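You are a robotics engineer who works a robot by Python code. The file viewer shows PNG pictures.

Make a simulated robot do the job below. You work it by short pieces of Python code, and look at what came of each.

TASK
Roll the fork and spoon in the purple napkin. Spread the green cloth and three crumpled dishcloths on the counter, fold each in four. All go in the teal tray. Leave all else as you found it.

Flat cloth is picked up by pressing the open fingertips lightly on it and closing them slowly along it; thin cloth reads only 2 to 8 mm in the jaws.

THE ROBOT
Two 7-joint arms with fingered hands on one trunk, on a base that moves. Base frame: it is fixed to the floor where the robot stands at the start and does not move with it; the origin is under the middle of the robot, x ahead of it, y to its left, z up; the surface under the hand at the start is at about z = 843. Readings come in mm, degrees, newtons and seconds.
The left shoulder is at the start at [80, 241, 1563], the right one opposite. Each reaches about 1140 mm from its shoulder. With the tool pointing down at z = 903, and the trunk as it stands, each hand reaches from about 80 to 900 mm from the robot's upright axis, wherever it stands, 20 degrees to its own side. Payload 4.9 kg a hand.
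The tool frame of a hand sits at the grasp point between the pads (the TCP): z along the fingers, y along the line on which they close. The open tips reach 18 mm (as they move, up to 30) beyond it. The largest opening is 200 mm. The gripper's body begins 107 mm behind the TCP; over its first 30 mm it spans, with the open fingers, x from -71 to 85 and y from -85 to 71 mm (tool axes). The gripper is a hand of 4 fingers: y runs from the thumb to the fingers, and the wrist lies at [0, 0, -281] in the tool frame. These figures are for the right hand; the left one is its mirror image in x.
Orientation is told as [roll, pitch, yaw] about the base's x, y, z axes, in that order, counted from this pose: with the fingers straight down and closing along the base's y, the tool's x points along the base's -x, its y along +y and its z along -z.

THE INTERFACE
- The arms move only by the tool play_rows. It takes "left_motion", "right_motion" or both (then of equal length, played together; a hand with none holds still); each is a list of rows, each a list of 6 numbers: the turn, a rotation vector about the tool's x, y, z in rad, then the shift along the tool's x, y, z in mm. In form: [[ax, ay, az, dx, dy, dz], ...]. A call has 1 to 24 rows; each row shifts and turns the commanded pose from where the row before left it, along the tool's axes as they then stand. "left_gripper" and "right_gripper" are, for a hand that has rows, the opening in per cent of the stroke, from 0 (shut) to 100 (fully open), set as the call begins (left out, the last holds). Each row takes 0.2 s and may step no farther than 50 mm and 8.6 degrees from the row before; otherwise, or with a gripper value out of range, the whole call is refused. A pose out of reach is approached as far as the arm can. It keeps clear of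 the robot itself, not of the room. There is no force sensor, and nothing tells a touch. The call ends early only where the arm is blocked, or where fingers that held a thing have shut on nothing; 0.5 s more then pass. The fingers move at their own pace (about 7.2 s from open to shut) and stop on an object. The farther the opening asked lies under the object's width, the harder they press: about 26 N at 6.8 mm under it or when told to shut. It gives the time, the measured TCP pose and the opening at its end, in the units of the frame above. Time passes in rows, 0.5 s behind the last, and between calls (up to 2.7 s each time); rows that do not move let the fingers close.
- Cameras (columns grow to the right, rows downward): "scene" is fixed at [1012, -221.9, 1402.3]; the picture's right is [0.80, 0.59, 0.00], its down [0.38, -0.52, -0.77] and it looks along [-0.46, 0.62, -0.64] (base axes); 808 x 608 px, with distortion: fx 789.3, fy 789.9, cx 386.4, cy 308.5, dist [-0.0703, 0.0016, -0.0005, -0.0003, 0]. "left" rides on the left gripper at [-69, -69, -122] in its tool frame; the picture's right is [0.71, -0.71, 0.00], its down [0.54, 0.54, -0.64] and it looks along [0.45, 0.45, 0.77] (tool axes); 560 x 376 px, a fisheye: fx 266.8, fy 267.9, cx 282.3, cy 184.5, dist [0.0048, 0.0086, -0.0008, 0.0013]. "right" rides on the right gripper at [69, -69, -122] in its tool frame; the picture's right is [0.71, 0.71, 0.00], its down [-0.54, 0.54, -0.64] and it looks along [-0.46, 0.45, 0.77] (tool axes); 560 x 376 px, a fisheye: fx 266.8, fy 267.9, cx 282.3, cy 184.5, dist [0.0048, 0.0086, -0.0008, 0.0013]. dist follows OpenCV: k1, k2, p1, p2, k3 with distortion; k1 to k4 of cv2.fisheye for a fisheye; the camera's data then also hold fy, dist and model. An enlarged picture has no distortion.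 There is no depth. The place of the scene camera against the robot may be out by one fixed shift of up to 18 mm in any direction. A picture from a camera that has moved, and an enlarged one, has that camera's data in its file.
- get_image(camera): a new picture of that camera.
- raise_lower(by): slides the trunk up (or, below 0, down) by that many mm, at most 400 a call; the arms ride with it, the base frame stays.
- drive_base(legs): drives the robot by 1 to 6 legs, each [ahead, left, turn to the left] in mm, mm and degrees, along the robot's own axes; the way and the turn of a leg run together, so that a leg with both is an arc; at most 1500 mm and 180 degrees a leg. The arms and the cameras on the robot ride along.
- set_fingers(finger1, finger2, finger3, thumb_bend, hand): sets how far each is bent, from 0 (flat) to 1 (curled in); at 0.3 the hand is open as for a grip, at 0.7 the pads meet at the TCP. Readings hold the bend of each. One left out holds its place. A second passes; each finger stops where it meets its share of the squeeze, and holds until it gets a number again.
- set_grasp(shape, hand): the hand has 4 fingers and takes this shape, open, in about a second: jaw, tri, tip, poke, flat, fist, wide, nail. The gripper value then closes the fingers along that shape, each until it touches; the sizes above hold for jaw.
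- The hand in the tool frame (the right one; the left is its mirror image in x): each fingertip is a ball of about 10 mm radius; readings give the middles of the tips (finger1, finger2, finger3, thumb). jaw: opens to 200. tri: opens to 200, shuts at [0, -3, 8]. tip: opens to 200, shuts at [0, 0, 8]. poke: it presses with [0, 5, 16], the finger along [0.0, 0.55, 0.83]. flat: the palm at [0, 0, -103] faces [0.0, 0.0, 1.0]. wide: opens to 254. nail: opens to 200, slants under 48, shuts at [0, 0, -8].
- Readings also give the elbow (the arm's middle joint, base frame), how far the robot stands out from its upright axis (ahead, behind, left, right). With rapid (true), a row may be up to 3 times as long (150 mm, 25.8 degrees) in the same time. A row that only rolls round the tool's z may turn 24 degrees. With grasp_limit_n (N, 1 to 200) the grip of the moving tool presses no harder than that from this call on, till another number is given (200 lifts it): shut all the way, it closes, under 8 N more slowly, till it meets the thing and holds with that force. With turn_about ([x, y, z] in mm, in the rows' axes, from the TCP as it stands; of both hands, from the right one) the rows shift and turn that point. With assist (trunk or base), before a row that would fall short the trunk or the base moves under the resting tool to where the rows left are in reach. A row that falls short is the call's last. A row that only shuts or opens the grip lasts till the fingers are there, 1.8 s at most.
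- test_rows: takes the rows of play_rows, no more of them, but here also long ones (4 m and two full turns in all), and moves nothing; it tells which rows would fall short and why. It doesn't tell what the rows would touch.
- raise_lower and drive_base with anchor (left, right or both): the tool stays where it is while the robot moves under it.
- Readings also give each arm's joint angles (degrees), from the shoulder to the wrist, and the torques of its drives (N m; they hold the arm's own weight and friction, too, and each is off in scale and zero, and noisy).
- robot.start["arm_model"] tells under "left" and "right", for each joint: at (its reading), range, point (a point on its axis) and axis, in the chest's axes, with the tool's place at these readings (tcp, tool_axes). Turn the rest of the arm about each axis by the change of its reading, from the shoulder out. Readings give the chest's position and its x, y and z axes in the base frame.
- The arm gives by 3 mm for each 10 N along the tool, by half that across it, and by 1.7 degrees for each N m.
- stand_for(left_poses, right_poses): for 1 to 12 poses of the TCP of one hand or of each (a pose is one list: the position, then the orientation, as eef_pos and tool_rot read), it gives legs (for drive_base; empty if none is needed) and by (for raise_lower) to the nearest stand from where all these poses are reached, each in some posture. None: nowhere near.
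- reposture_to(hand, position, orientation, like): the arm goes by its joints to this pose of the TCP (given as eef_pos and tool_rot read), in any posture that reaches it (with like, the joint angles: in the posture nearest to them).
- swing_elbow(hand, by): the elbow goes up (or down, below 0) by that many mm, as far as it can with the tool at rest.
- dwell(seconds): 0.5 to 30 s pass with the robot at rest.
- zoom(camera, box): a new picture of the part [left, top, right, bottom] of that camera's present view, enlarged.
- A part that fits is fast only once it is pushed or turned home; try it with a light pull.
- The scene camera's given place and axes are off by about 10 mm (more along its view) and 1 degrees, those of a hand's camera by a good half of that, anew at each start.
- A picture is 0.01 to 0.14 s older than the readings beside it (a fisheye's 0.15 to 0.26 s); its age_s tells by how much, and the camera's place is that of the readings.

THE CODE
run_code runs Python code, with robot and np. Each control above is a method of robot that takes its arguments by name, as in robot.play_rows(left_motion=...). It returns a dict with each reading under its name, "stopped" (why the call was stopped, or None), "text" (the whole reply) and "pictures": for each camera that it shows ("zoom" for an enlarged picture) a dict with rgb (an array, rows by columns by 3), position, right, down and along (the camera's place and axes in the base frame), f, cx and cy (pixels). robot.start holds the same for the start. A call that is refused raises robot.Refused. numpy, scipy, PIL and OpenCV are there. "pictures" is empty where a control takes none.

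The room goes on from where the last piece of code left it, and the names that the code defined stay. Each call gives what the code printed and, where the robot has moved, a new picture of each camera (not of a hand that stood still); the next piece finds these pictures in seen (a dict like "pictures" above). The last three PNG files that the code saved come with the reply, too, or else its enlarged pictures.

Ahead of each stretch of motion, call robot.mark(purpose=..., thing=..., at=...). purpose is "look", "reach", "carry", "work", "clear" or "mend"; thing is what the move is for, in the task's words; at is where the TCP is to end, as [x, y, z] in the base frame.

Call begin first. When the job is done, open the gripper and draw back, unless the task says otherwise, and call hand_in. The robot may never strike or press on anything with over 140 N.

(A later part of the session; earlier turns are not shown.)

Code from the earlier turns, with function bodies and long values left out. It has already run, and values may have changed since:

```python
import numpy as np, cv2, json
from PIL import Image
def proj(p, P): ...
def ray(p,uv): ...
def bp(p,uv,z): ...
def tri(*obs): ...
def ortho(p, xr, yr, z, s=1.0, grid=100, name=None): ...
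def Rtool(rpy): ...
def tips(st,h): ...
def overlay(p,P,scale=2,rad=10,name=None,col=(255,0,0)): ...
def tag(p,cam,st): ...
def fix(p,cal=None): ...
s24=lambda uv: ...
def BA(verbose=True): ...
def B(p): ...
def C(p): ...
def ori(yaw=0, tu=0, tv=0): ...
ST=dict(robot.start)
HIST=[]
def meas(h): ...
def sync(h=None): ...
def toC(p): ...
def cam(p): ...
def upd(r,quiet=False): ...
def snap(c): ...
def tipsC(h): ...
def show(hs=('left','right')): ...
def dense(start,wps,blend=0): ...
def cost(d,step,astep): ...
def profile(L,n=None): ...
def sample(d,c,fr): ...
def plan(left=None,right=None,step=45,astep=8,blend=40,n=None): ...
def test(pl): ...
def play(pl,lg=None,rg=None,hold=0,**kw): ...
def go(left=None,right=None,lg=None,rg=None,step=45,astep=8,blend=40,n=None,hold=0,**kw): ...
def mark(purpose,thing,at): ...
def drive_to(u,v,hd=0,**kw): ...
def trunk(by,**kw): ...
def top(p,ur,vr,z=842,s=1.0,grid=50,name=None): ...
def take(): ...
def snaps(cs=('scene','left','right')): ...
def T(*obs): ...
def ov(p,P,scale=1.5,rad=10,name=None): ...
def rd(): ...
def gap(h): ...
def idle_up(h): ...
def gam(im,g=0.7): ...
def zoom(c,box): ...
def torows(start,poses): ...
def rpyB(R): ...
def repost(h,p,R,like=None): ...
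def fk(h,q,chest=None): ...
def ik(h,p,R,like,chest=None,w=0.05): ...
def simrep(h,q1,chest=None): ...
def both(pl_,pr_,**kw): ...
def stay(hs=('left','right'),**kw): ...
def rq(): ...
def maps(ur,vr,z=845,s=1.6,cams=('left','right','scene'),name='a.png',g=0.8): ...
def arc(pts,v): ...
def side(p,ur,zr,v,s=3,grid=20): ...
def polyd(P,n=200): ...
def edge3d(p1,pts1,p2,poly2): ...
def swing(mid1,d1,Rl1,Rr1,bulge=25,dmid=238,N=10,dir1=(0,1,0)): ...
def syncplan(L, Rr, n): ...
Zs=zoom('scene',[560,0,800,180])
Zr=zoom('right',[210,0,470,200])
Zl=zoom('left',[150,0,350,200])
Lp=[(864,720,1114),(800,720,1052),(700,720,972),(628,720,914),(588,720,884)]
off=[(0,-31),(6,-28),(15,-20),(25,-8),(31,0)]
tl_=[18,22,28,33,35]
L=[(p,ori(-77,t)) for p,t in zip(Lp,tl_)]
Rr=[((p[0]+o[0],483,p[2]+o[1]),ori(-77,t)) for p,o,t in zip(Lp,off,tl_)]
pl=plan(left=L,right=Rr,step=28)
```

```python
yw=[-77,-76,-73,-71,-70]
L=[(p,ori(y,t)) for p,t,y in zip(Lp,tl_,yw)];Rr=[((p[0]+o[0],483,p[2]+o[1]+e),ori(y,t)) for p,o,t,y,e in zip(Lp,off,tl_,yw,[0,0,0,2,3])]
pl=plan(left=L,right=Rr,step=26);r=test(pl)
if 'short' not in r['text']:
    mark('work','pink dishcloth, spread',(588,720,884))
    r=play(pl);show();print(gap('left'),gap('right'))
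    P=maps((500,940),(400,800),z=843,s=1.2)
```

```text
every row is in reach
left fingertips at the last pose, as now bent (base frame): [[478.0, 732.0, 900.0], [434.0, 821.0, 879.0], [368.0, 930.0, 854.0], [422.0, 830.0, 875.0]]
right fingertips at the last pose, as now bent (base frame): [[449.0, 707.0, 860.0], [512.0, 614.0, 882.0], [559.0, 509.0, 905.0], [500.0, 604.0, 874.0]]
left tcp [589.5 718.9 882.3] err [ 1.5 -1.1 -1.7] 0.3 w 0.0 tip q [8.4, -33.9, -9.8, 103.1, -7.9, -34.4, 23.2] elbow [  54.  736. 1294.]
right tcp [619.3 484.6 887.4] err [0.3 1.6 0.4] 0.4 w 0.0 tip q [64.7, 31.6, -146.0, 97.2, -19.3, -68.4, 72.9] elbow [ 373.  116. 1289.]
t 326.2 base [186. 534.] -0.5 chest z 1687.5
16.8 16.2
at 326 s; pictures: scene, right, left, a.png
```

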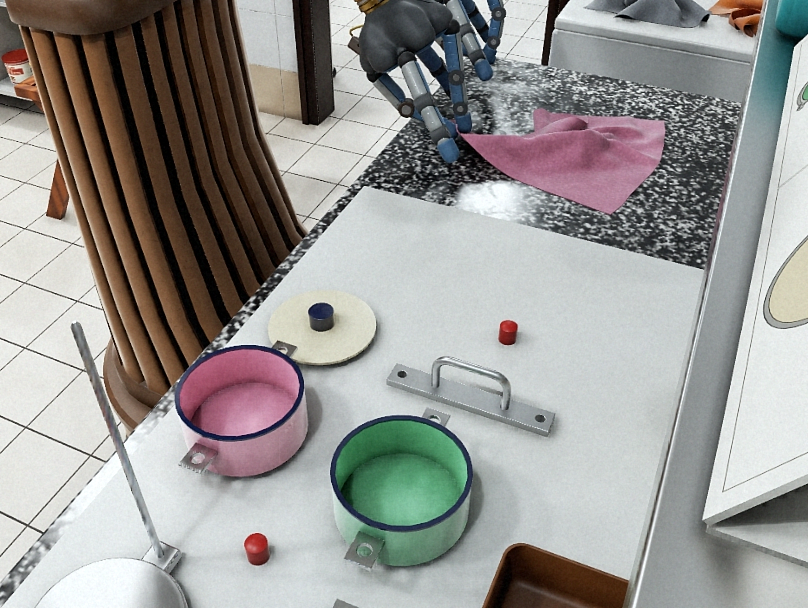

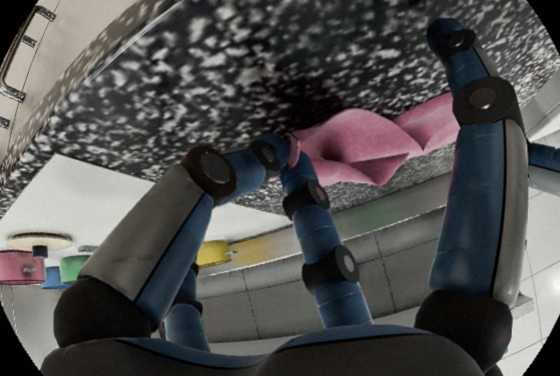

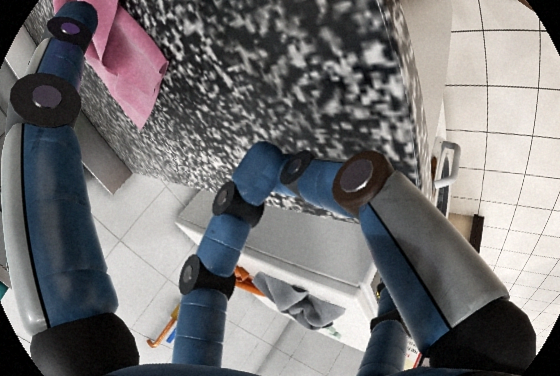

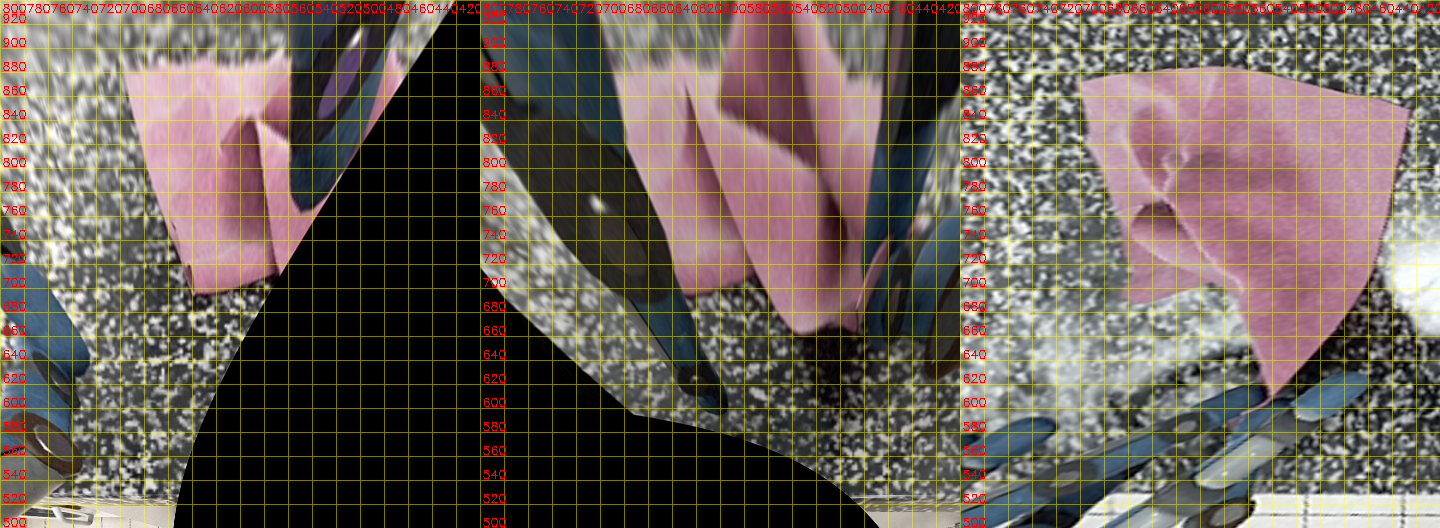

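```python
Zs=zoom('scene',[450,70,680,230]);Zl=zoom('left',[60,0,200,140]);Zr=zoom('right',[280,70,470,210])
Image.fromarray(gam(Zs['rgb'],0.7)).save('a.png');Image.fromarray(gam(np.hstack([Zl['rgb'],Zr['rgb']]),0.6)).save('b.png')
print(tipsC('left'));print(HIST[-1][:1500])
```

```text
[[624.1236792  594.6417747  911.17969704]
 [589.82247524 703.47456917 885.58379397]
 [551.41268012 841.54938513 858.61542664]
 [591.63510754 718.82932567 879.06031198]]
time_s: 326.2
left_eef_pos: [419.9, 829.4, 882.3]
left_tool_rot: [33.6, -11.3, -60.9]
left_width: 0.0
left_shape: tip
left_bend: [0.15, 0.76, 0.15, 0.79]
left_fingertips: [[-132.1, -0.2, -3.8], [-15.2, -3.2, -2.5], [130.6, -0.1, -2.4], [0.0, -0.1, 3.9]]
left_joint angles: [8.4, -33.9, -9.8, 103.1, -7.9, -34.4, 23.2]
left_joint torques: [-0.22, -2.05, -1.92, 12.37, -0.09, 1.06, -0.05]
left_elbow: [-107.0, 730.0, 1294.0]
right_eef_pos: [499.7, 607.1, 887.4]
right_tool_rot: [33.5, -11.1, -61.2]
right_width: 0.0
right_shape: tip
right_bend: [0.26, 0.67, 0.26, 0.7]
right_fingertips: [[115.2, -0.2, 7.0], [2.3, 7.4, 11.9], [-116.8, 0.1, 5.9], [0.3, -8.6, 10.2]]
right_joint angles: [64.7, 31.6, -146.0, 97.2, -19.3, -68.4, 72.9]
right_joint torques: [0.3, 6.83, 6.78, 10.75, -0.98, 0.08, -0.07]
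right_elbow: [339.0, 194.0, 1289.0]
left joints allow a turn about the tool's z of: [290.0, 0.0]
right joints allow a turn about the tool's z of: [100.0, -280.0]
trunk travel left (down, up): [-706.0, 134.0]
robot x, y, heading: [65.7, 561.9, 12.0]
stands out: [480.0, 300.0, 330.0, 490.0]
chest position: [68.0, 560.5, 1687.5]
chest axes: [[0.9769, 0.2138, -0.0012], [-0.2138, 0.9769, 0.0003], [0.0012, 0.0, 1.0]]
at 326 s; pictures: a.png, b.png
```

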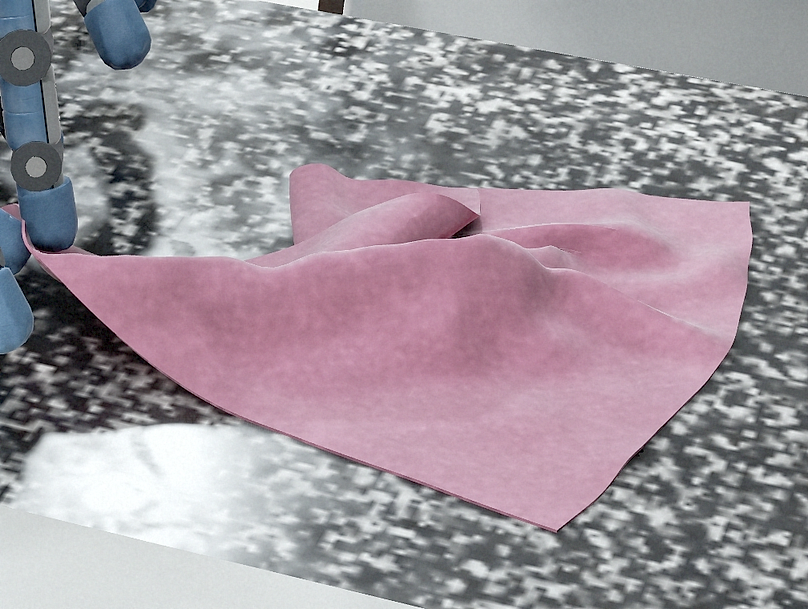

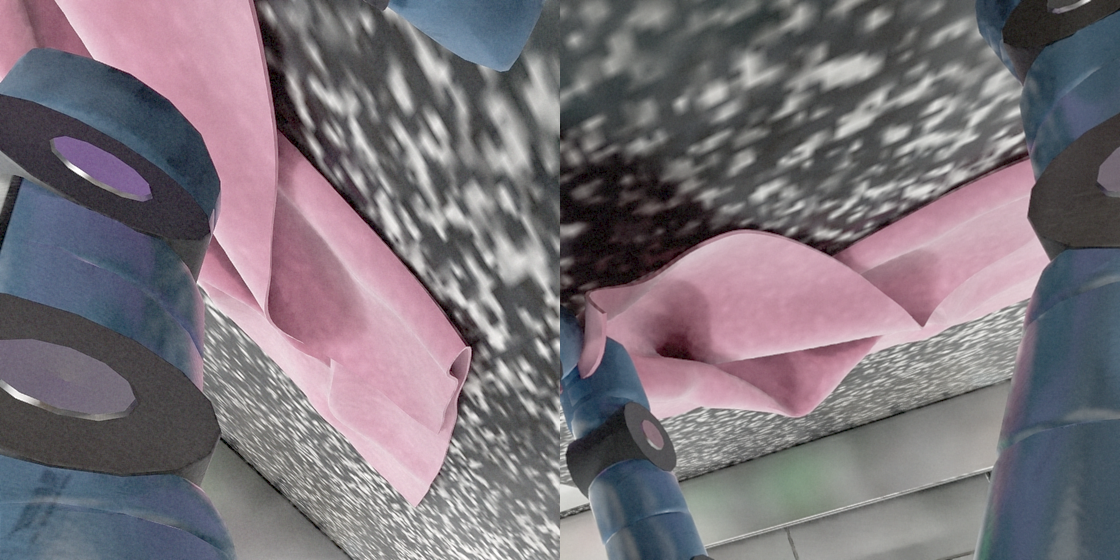

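```python
print(T((Zs,(481,215)),(Zl,(266,312)),(Zr,(363,327))))
print('peak',T((Zs,(487,234)),(Zr,(238,415))))
print('roll',T((Zs,(293,172)),(Zl,(470,349))))
print('farL',T((Zs,(750,202)),(Zl,(416,508))))
print('tip2',T((Zs,(480,188)),(Zl,(445,430))))
Z1=zoom('scene',[525,100,605,160]);Z2=zoom('left',[90,40,180,130]);Z3=zoom('right',[340,100,440,200])
Image.fromarray(gam(Z1['rgb'],0.7)).save('a.png');Image.fromarray(gam(np.hstack([Z2['rgb'],Z3['rgb']]),0.6)).save('b.png')
```

```text
(array([775.9, 601. , 864.8]), array([2.3, 4.8, 3.8]))
peak (array([789.2, 544.8, 885.3]), array([2.2, 2.2]))
roll (array([690.1, 640.3, 847.2]), array([1.6, 1.6]))
farL (array([873.2, 698. , 844.9]), array([0.4, 0.4]))
tip2 (array([765.4, 663.2, 843.1]), array([2.9, 2.9]))
at 326 s; pictures: a.png, b.png
```

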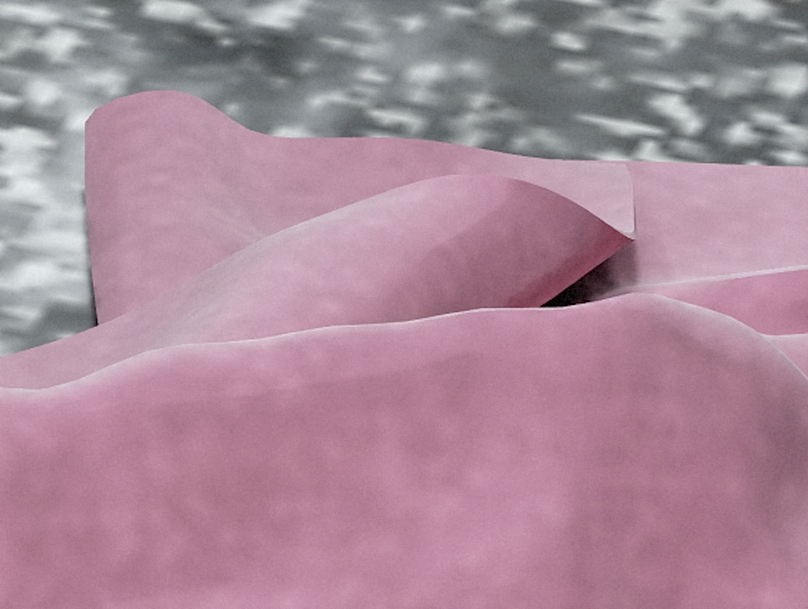

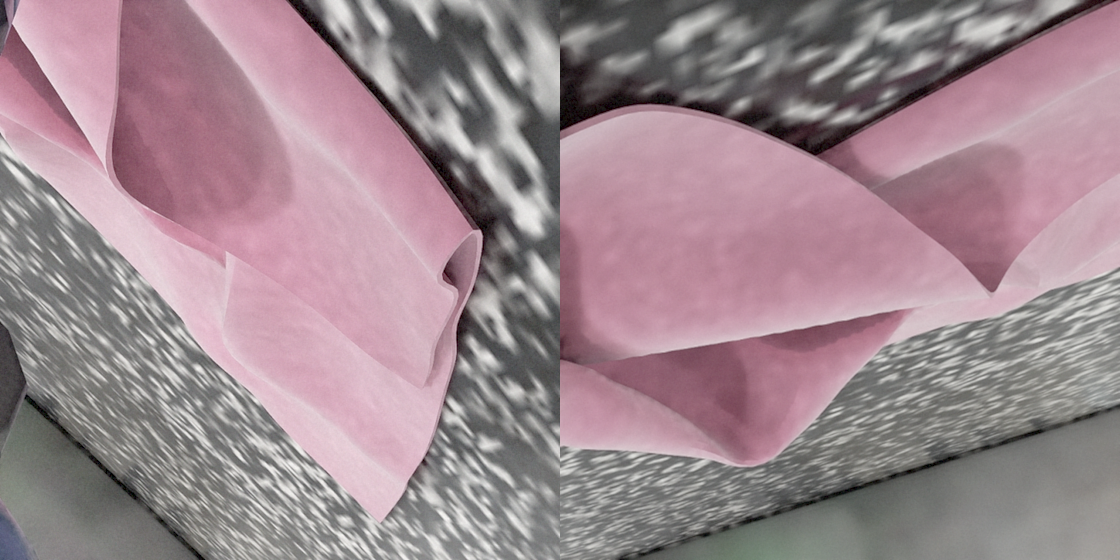

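```python
mark('mend','pink dishcloth, far corners',(835,675,940))
r=go(left=[((583,720,890),ori(-70,33))],right=[((606,480,886),ori(-70,33))],lg=15,rg=15,n=5)
pl=plan(left=[((600,722,960),ori(-76,20)),((720,700,980),ori(-80,10)),((835,676,945),ori(-82,3))],right=[((596,476,950),ori(-76,20)),((710,462,980),ori(-80,10)),((817,450,945),ori(-82,3))])
r=test(pl)
if 'short' not in r['text']:
    r=play(pl);show()
    P=maps((560,940),(400,760),z=843,s=1.4)
```

```text
every row is in reach
left fingertips at the last pose, as now bent (base frame): [[720.0, 705.0, 957.0], [694.0, 850.0, 937.0], [618.0, 977.0, 956.0], [647.0, 832.0, 935.0]]
right fingertips at the last pose, as now bent (base frame): [[649.0, 753.0, 958.0], [724.0, 626.0, 939.0], [751.0, 482.0, 959.0], [678.0, 609.0, 936.0]]
left tcp [836.1 675.5 944.1] err [ 1.1 -0.5 -0.9] 0.2 w 29.8 tip q [2.8, 13.9, -16.4, 77.4, 3.1, -87.4, 21.4] elbow [ 412.  769. 1264.]
right tcp [817.  451.7 946.1] err [0.  1.7 1.1] 0.3 w 30.0 tip q [35.2, 35.3, -88.2, 78.2, 33.5, -78.9, 38.6] elbow [ 501.  176. 1324.]
t 330.6 base [186. 534.] -0.5 chest z 1688.1
at 331 s; pictures: scene, right, left, a.png
```

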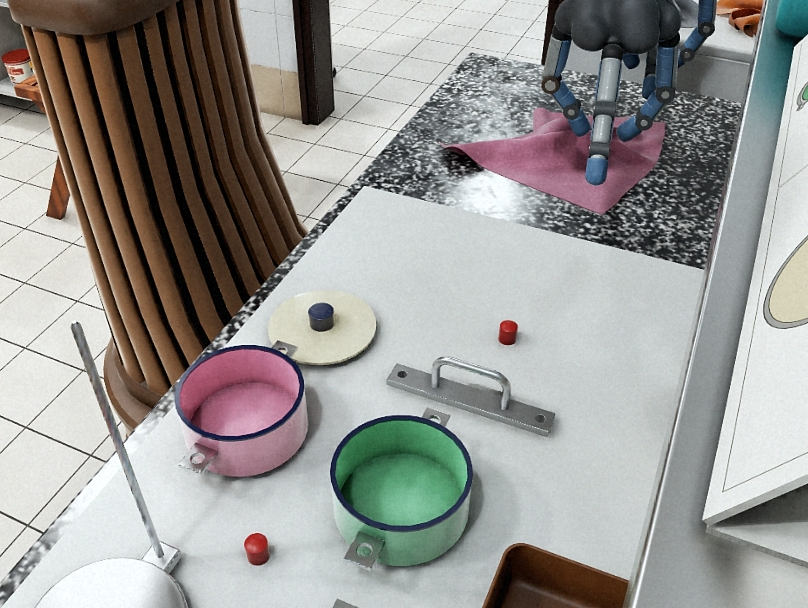

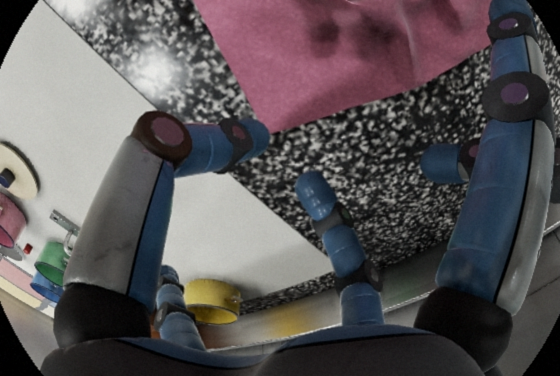

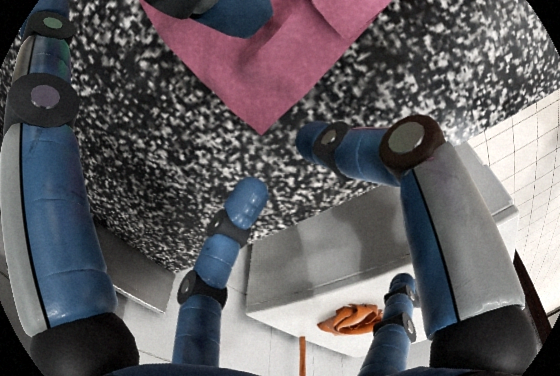

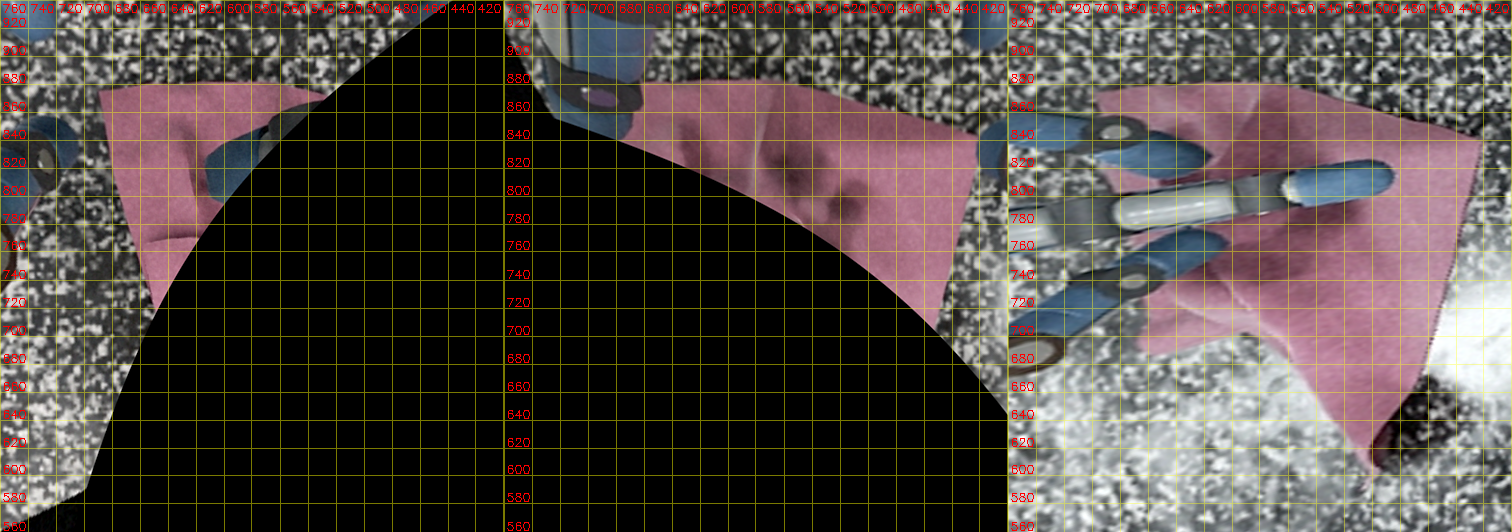

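```python
mark('mend','pink dishcloth, far corners',(851,665,858))
r=go(left=[((849,666,890),ori(-84,1)),((850,665,858.5),ori(-84,0))],right=[((821,446,890),ori(-84,1)),((821,445,857),ori(-84,0))],step=22);show()
print(tipsC('left')[[1,3]],tipsC('right')[[1,3]])
r=stay(lg=0,rg=0,grasp_limit_n=11);show();print(gap('left'),gap('right'));print(ST['left_fingertips'],ST['right_fingertips'])
Zl=zoom('left',[200,90,360,250]);Zr=zoom('right',[200,90,360,250])
Image.fromarray(gam(np.hstack([Zl['rgb'],Zr['rgb']]),0.6)).save('b.png')
```

```text
left tcp [852.  664.4 859.1] err [ 2.  -0.6  0.6] 0.2 w 30.0 tip q [-0.7, 22.1, -16.6, 53.6, 6.4, -74.6, 20.7] elbow [ 470.  759. 1289.]
right tcp [822.  446.7 859.7] err [1.  1.7 2.7] 0.3 w 30.0 tip q [24.2, 35.3, -83.2, 58.3, 38.1, -67.8, 35.1] elbow [ 521.  221. 1326.]
t 332.3 base [186. 534.] -0.5 chest z 1688.3
[[877.13139626 667.7153706  850.68733088]
 [828.49161723 661.713652   851.21768015]] [[845.84738791 449.3223394  851.48422532]
 [797.12277431 444.09701444 852.51282076]]
left tcp [853.3 664.2 861.2] err [ 3.3 -0.8  2.7] 0.5 w 0.0 tip q [-0.6, 21.9, -16.6, 54.1, 6.3, -74.6, 20.7] elbow [ 470.  759. 1288.]
right tcp [822.2 447.2 861.4] err [1.2 2.2 4.4] 0.4 w 0.0 tip q [24.2, 35.4, -83.2, 58.4, 38.2, -67.9, 35.1] elbow [ 521.  220. 1326.]
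t 334.4 base [186. 534.] -0.5 chest z 1688.1
16.7 19.2
[[-131.8, 0.1, -2.1], [-0.1, 7.8, 9.9], [134.1, 0.1, -3.7], [-0.3, -8.9, 10.1]] [[131.0, -0.5, -2.3], [0.0, 10.4, 10.2], [-129.2, 0.2, -2.5], [-0.6, -8.7, 8.3]]
at 334 s; pictures: scene, right, left, b.png
```

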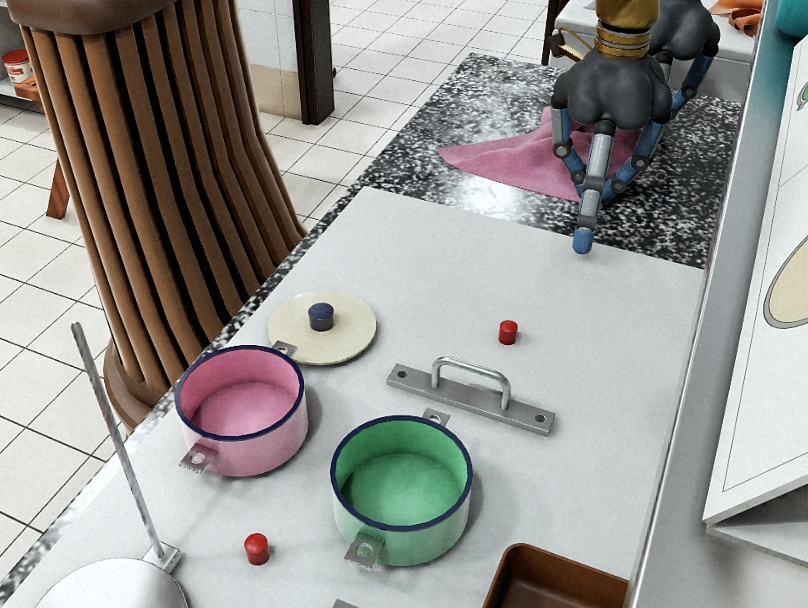

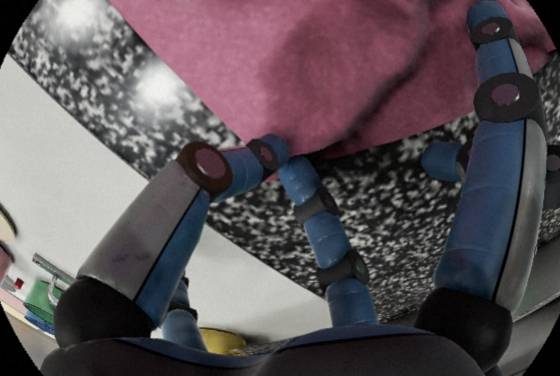

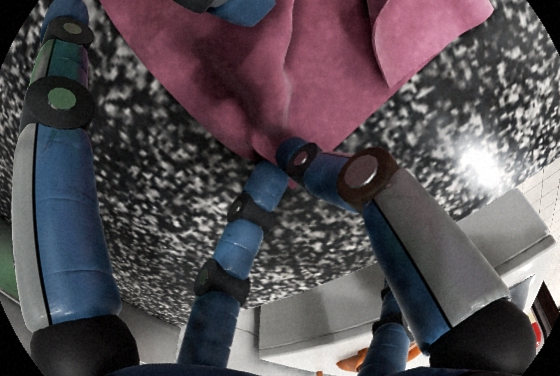

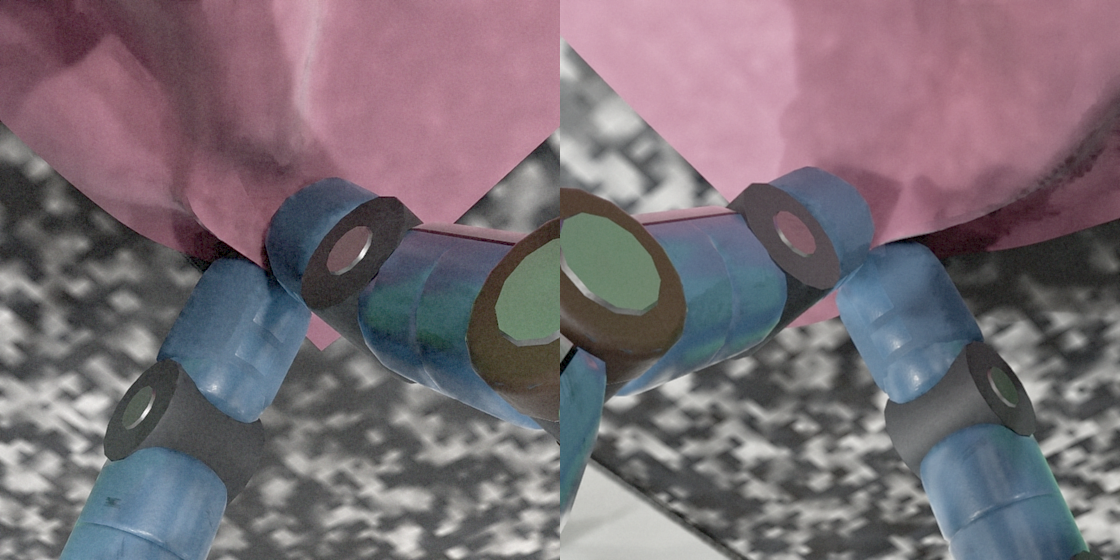

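```python
r=go(left=[((845,668,915),ori(-82,3))],right=[((820,449,915),ori(-82,3))],step=18);show();print(gap('left'),gap('right'));print(ST['left_fingertips'],ST['right_fingertips'])
Zl=zoom('left',[200,90,360,250]);Zr=zoom('right',[200,90,360,250])
Image.fromarray(gam(np.hstack([Zl['rgb'],Zr['rgb']]),0.6)).save('b.png')
```

```text
left tcp [846.8 668.1 913.9] err [ 1.8  0.1 -1.1] 0.1 w 0.0 tip q [1.1, 16.3, -16.2, 69.9, 3.6, -82.6, 22.3] elbow [ 431.  765. 1270.]
right tcp [820.7 450.7 915.9] err [0.7 1.7 0.9] 0.2 w 0.0 tip q [32.5, 35.0, -87.4, 72.7, 33.5, -74.9, 37.9] elbow [ 504.  187. 1322.]
t 335.9 base [186. 534.] -0.5 chest z 1687.3
16.7 19.2
[[-115.9, -0.3, 6.0], [-0.1, 7.8, 9.9], [115.1, -0.9, 5.7], [-0.3, -8.9, 10.1]] [[115.8, -0.4, 6.2], [0.0, 10.4, 10.2], [-115.6, 0.2, 6.3], [-0.6, -8.7, 8.3]]
at 336 s; pictures: scene, right, left, b.png
```

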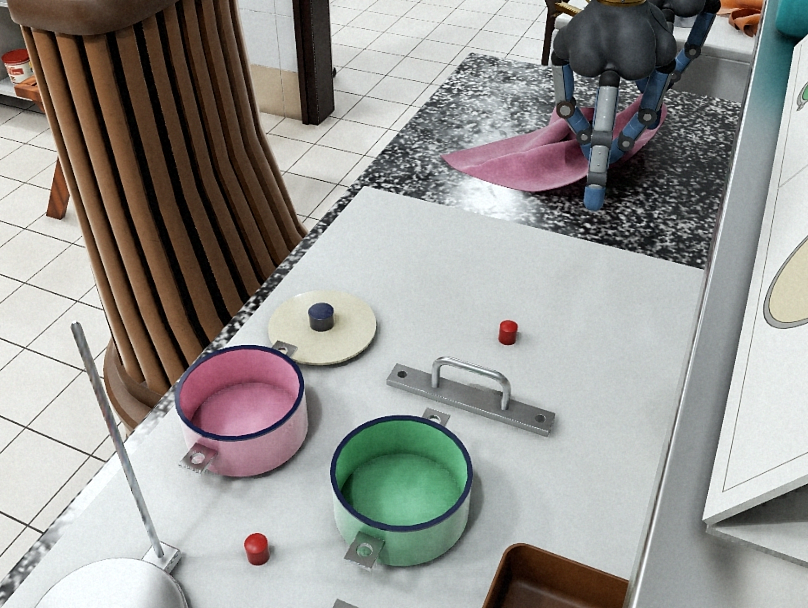

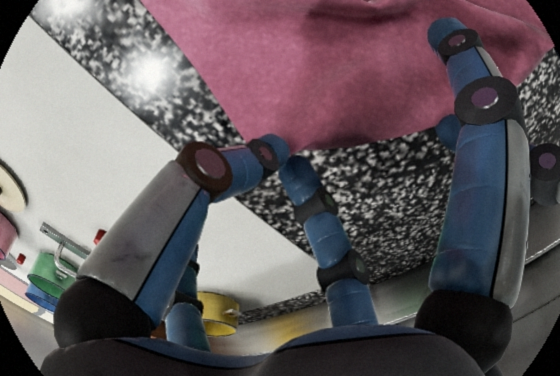

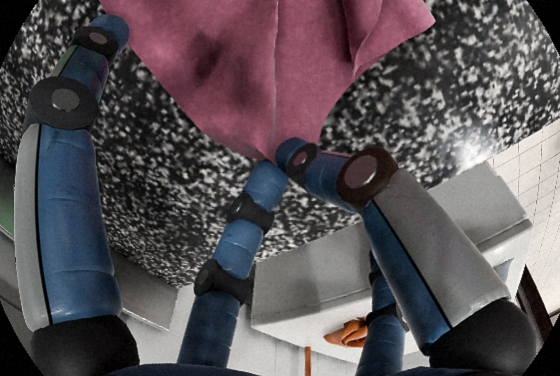

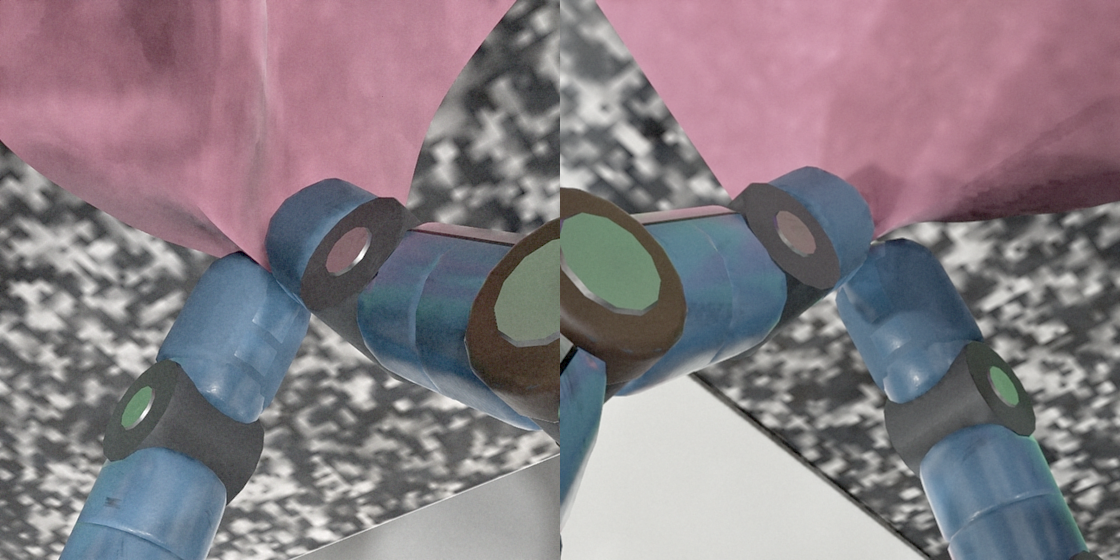

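```python
pl=plan(left=[((845,680,1020),ori(-79,10)),((862,700,1142),ori(-77,18))],right=[((832,458,1020),ori(-79,10)),((862,475,1142),ori(-77,18))],step=30);r=test(pl)
if 'short' not in r['text']:
    r=play(pl,hold=2);show();print(gap('left'),gap('right'));print(ST['left_fingertips'],ST['right_fingertips'])
```

```text
every row is in reach
left fingertips at the last pose, as now bent (base frame): [[742.0, 765.0, 1143.0], [701.0, 874.0, 1134.0], [644.0, 975.0, 1127.0], [686.0, 867.0, 1129.0]]
right fingertips at the last pose, as now bent (base frame): [[692.0, 757.0, 1129.0], [751.0, 656.0, 1136.0], [789.0, 547.0, 1145.0], [734.0, 648.0, 1132.0]]
left tcp [ 863.4  700.2 1141. ] err [ 1.4  0.2 -1. ] 0.1 w 0.0 tip q [4.2, 11.1, -14.1, 106.8, -0.5, -99.5, 23.1] elbow [ 392.  772. 1256.]
right tcp [ 863.   476.5 1143.3] err [1.  1.5 1.3] 0.1 w 0.0 tip q [37.0, 42.8, -86.5, 102.4, 28.2, -91.7, 44.1] elbow [ 533.  140. 1361.]
t 338.3 base [186. 534.] -0.5 chest z 1687.4
16.7 19.2
[[-115.3, -0.1, 5.4], [-0.1, 7.8, 9.9], [115.1, -0.9, 5.7], [-0.3, -8.9, 10.1]] [[115.8, -0.4, 6.2], [0.0, 10.4, 10.2], [-115.6, 0.2, 6.3], [-0.6, -8.7, 8.3]]
at 338 s; pictures: scene, right, left
```

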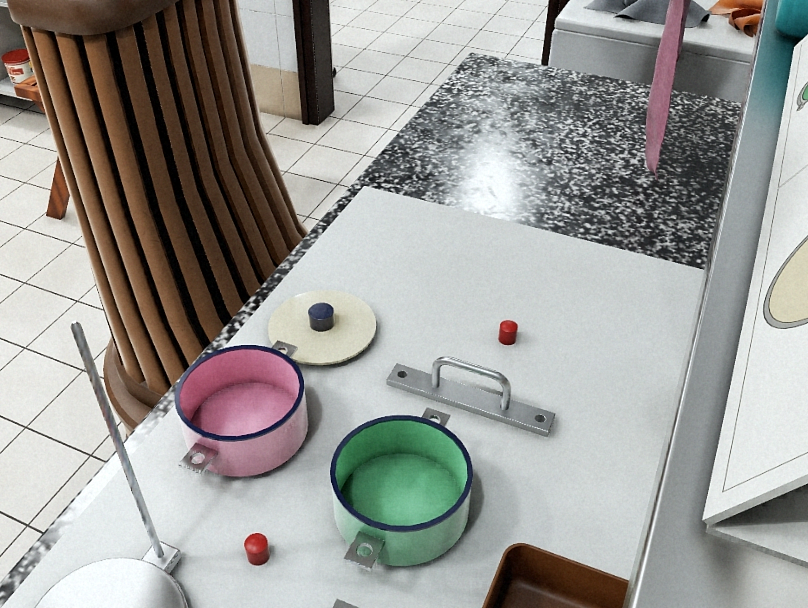

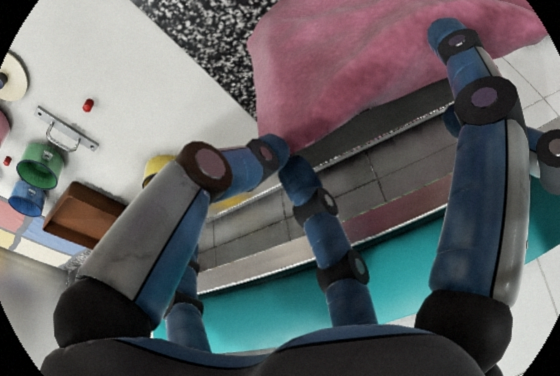

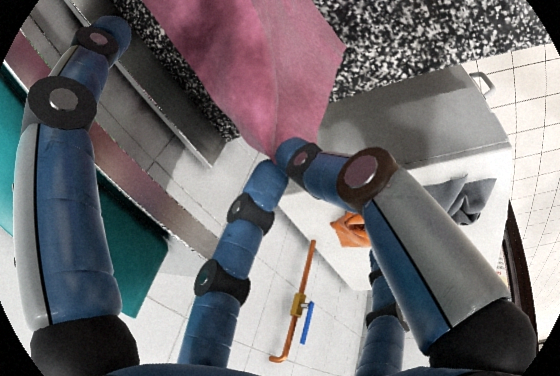

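```python
Zs=zoom('scene',[560,0,800,190]);Zr=zoom('right',[210,0,470,200]);Zl=zoom('left',[170,0,380,200])
Image.fromarray(gam(Zs['rgb'],0.6)).save('a.png');Image.fromarray(gam(np.hstack([Zl['rgb'],Zr['rgb']]),0.6)).save('b.png')
```

```text
at 341 s; pictures: a.png, b.png
```

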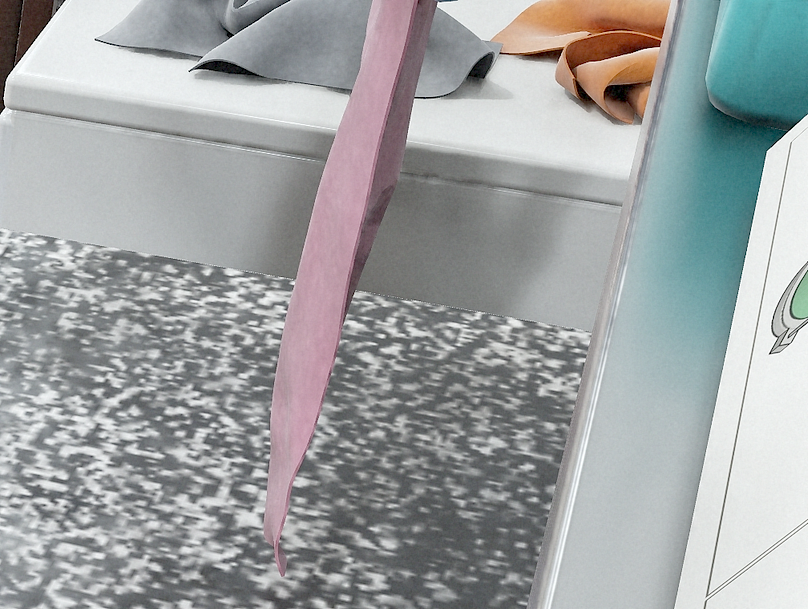

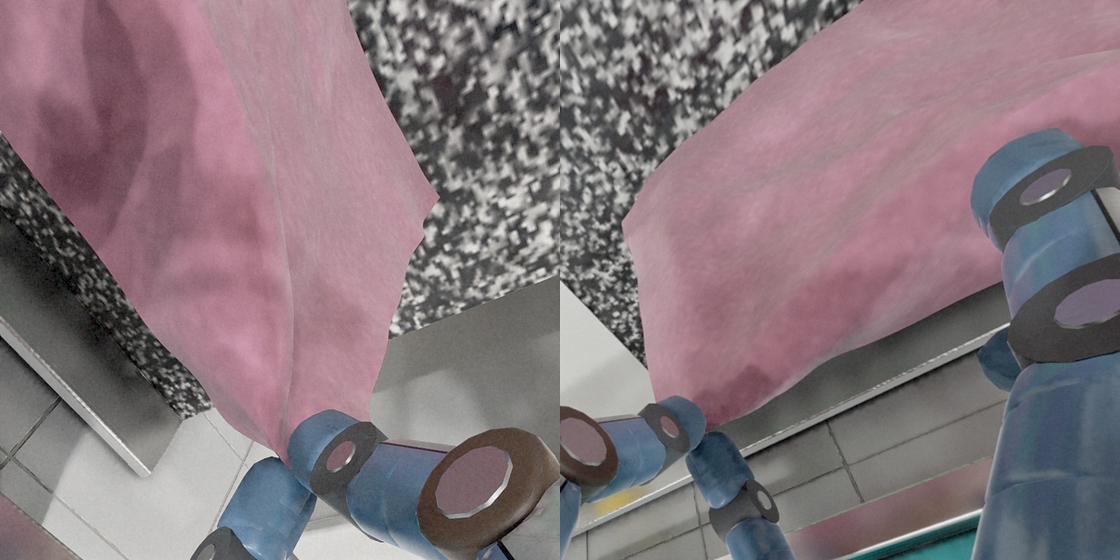

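```python
X,res=T((Zs,(283,577)),(Zr,(62,222)));print(X,res);print(bp(cam(Zl),(439,197),X[2]))
Lp=[(862,1120),(800,1056),(700,974),(622,910),(580,876)]
tl_=[18,20,21,22,22]
L=[((u,703,z),ori(-77,t)) for (u,z),t in zip(Lp,tl_)];Rr=[((u,474,z),ori(-77,t)) for (u,z),t in zip(Lp,tl_)]
pl=plan(left=L,right=Rr,step=26);r=test(pl)
```

```text
[880.2 446.6 888.1] [0.7 0.8]
[862.1 722.7 888.1]
every row is in reach
left fingertips at the last pose, as now bent (base frame): [[466.0, 708.0, 878.0], [426.0, 816.0, 868.0], [370.0, 917.0, 858.0], [412.0, 809.0, 861.0]]
right fingertips at the last pose, as now bent (base frame): [[418.0, 696.0, 861.0], [475.0, 594.0, 871.0], [514.0, 485.0, 880.0], [460.0, 587.0, 864.0]]
at 343 s; pictures: scene
```

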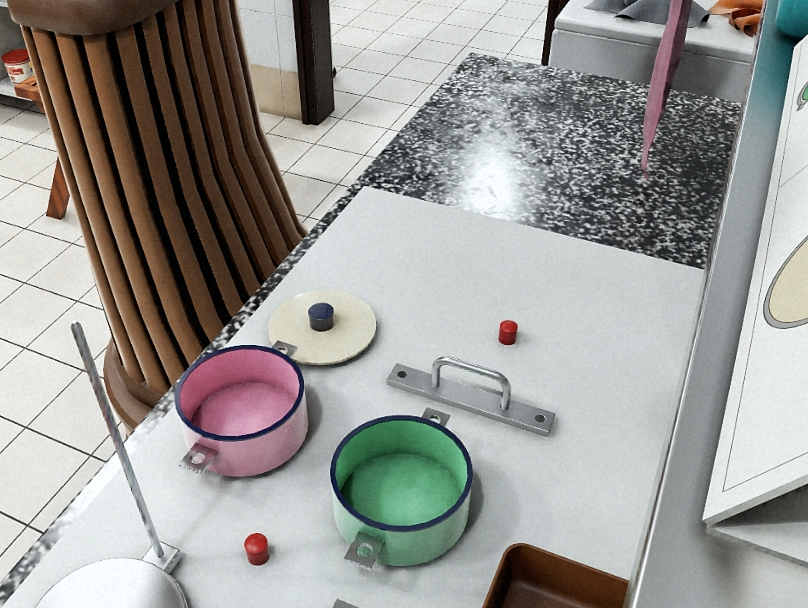

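```python
Lp=[(862,1102),(800,1042),(700,962),(630,905),(594,874)]
L=[((u,703,z),ori(-77,t)) for (u,z),t in zip(Lp,tl_)];Rr=[((u,473,z),ori(-77,t)) for (u,z),t in zip(Lp,tl_)]
mark('work','pink dishcloth, spread',(594,703,874))
r=go(left=L,right=Rr,step=26);show();print(gap('left'),gap('right'))
P=maps((520,900),(400,780),z=843,s=1.3)
```

```text
left tcp [595.7 703.2 872.3] err [ 1.7  0.2 -1.7] 0.4 w 0.0 tip q [5.4, -27.2, -11.4, 102.8, -8.1, -53.7, 20.4] elbow [ 100.  750. 1272.]
right tcp [594.7 475.5 874.6] err [0.7 2.5 0.6] 0.2 w 0.0 tip q [67.3, 31.7, -142.5, 98.7, -3.1, -68.8, 68.1] elbow [ 368.  110. 1290.]
t 346.3 base [186. 534.] -0.5 chest z 1687.9
16.7 16.9
at 346 s; pictures: scene, right, left, a.png
```

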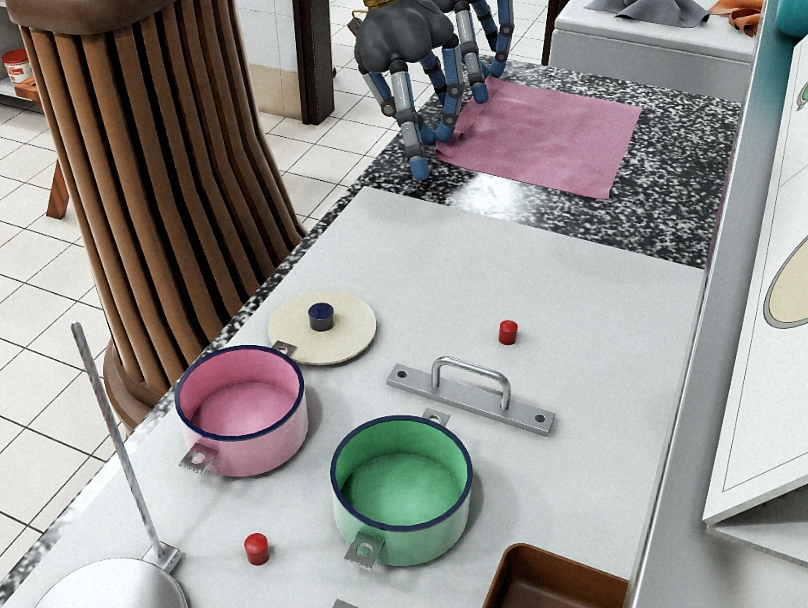

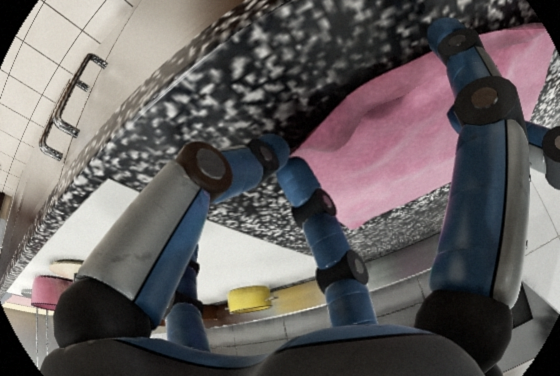

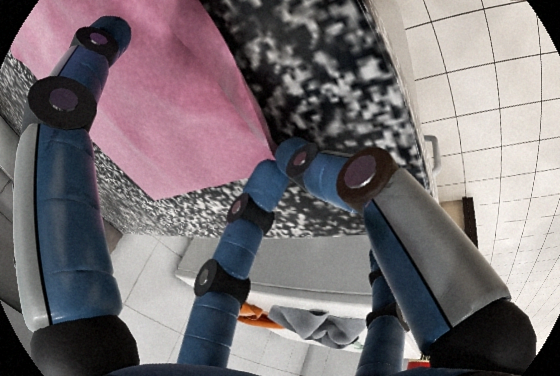

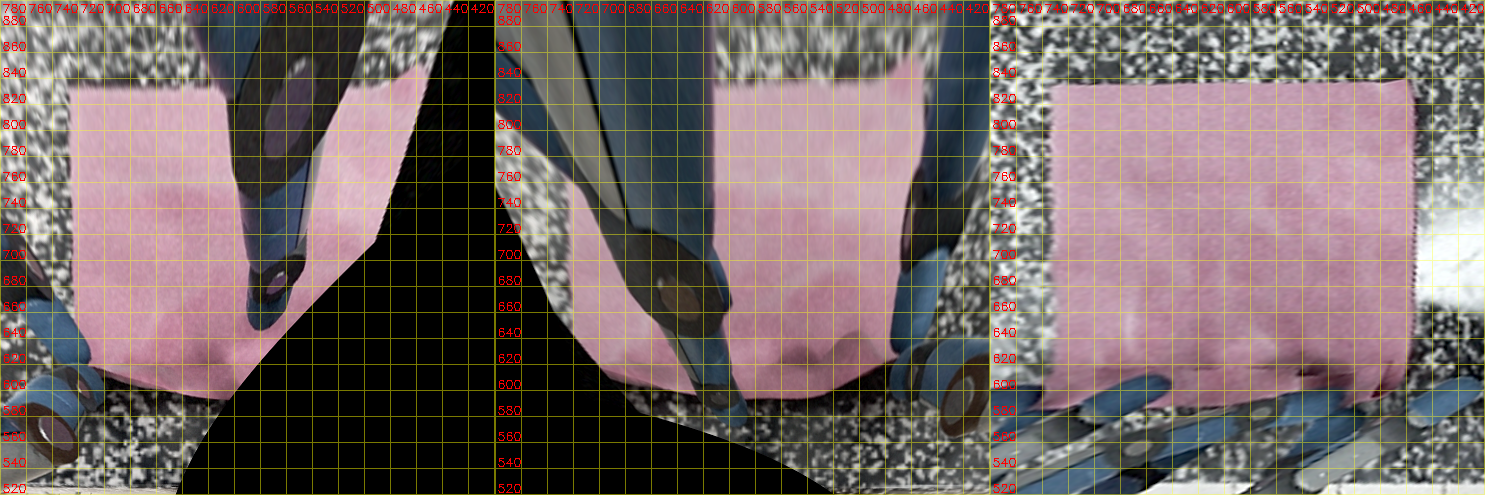

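```python
mark('clear','pink dishcloth',(596,705,915))
r=go(left=[((584,704,872),ori(-77,20))],right=[((584,472,872),ori(-77,20))],lg=15,rg=15,n=4)
r=go(left=[((586,705,895),ori(-77,14)),((600,706,915),ori(-77,6))],right=[((586,472,895),ori(-77,14)),((600,472,915),ori(-77,6))],step=18);show()
P=maps((520,900),(400,780),z=843,s=1.3)
```

```text
left tcp [601.3 705.7 912.8] err [ 1.3 -0.3 -2.2] 0.2 w 30.5 tip q [6.3, -18.9, -12.9, 106.0, -4.9, -81.3, 19.1] elbow [ 161.  753. 1252.]
right tcp [601.8 473.7 914.8] err [ 1.8  1.7 -0.2] 0.2 w 30.8 tip q [63.8, 31.8, -128.9, 101.8, 18.9, -78.7, 53.7] elbow [ 388.  114. 1294.]
t 349.5 base [186. 534.] -0.5 chest z 1687.9
at 350 s; pictures: scene, right, left, a.png
```

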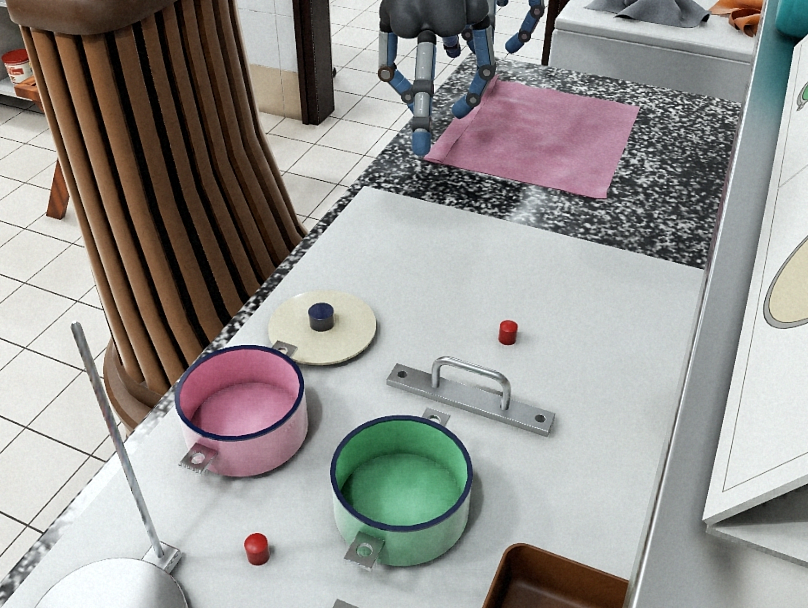

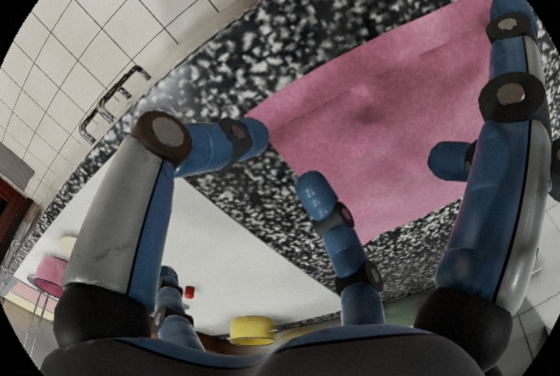

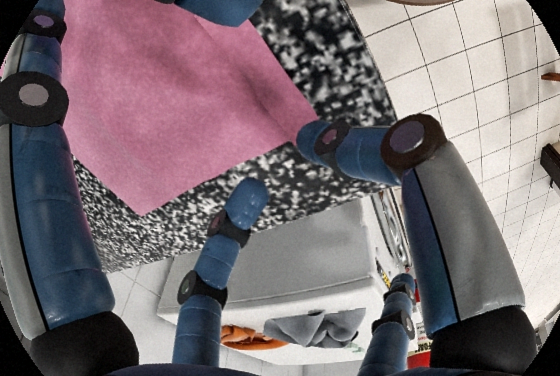

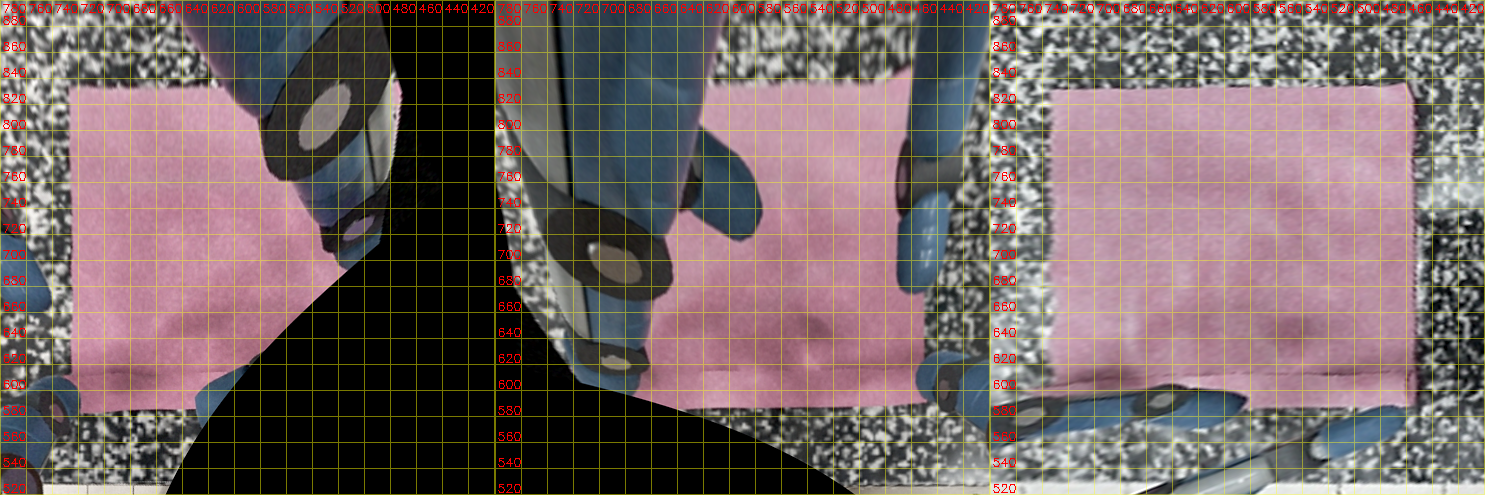

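```python
Zs=zoom('scene',[410,110,500,180]);Zr=zoom('right',[225,50,365,190]);Zl=zoom('left',[200,40,340,180])
Image.fromarray(gam(Zs['rgb'],0.7)).save('a.png');Image.fromarray(gam(np.hstack([Zl['rgb'],Zr['rgb']]),0.7)).save('b.png')
```

```text
at 350 s; pictures: a.png, b.png
```

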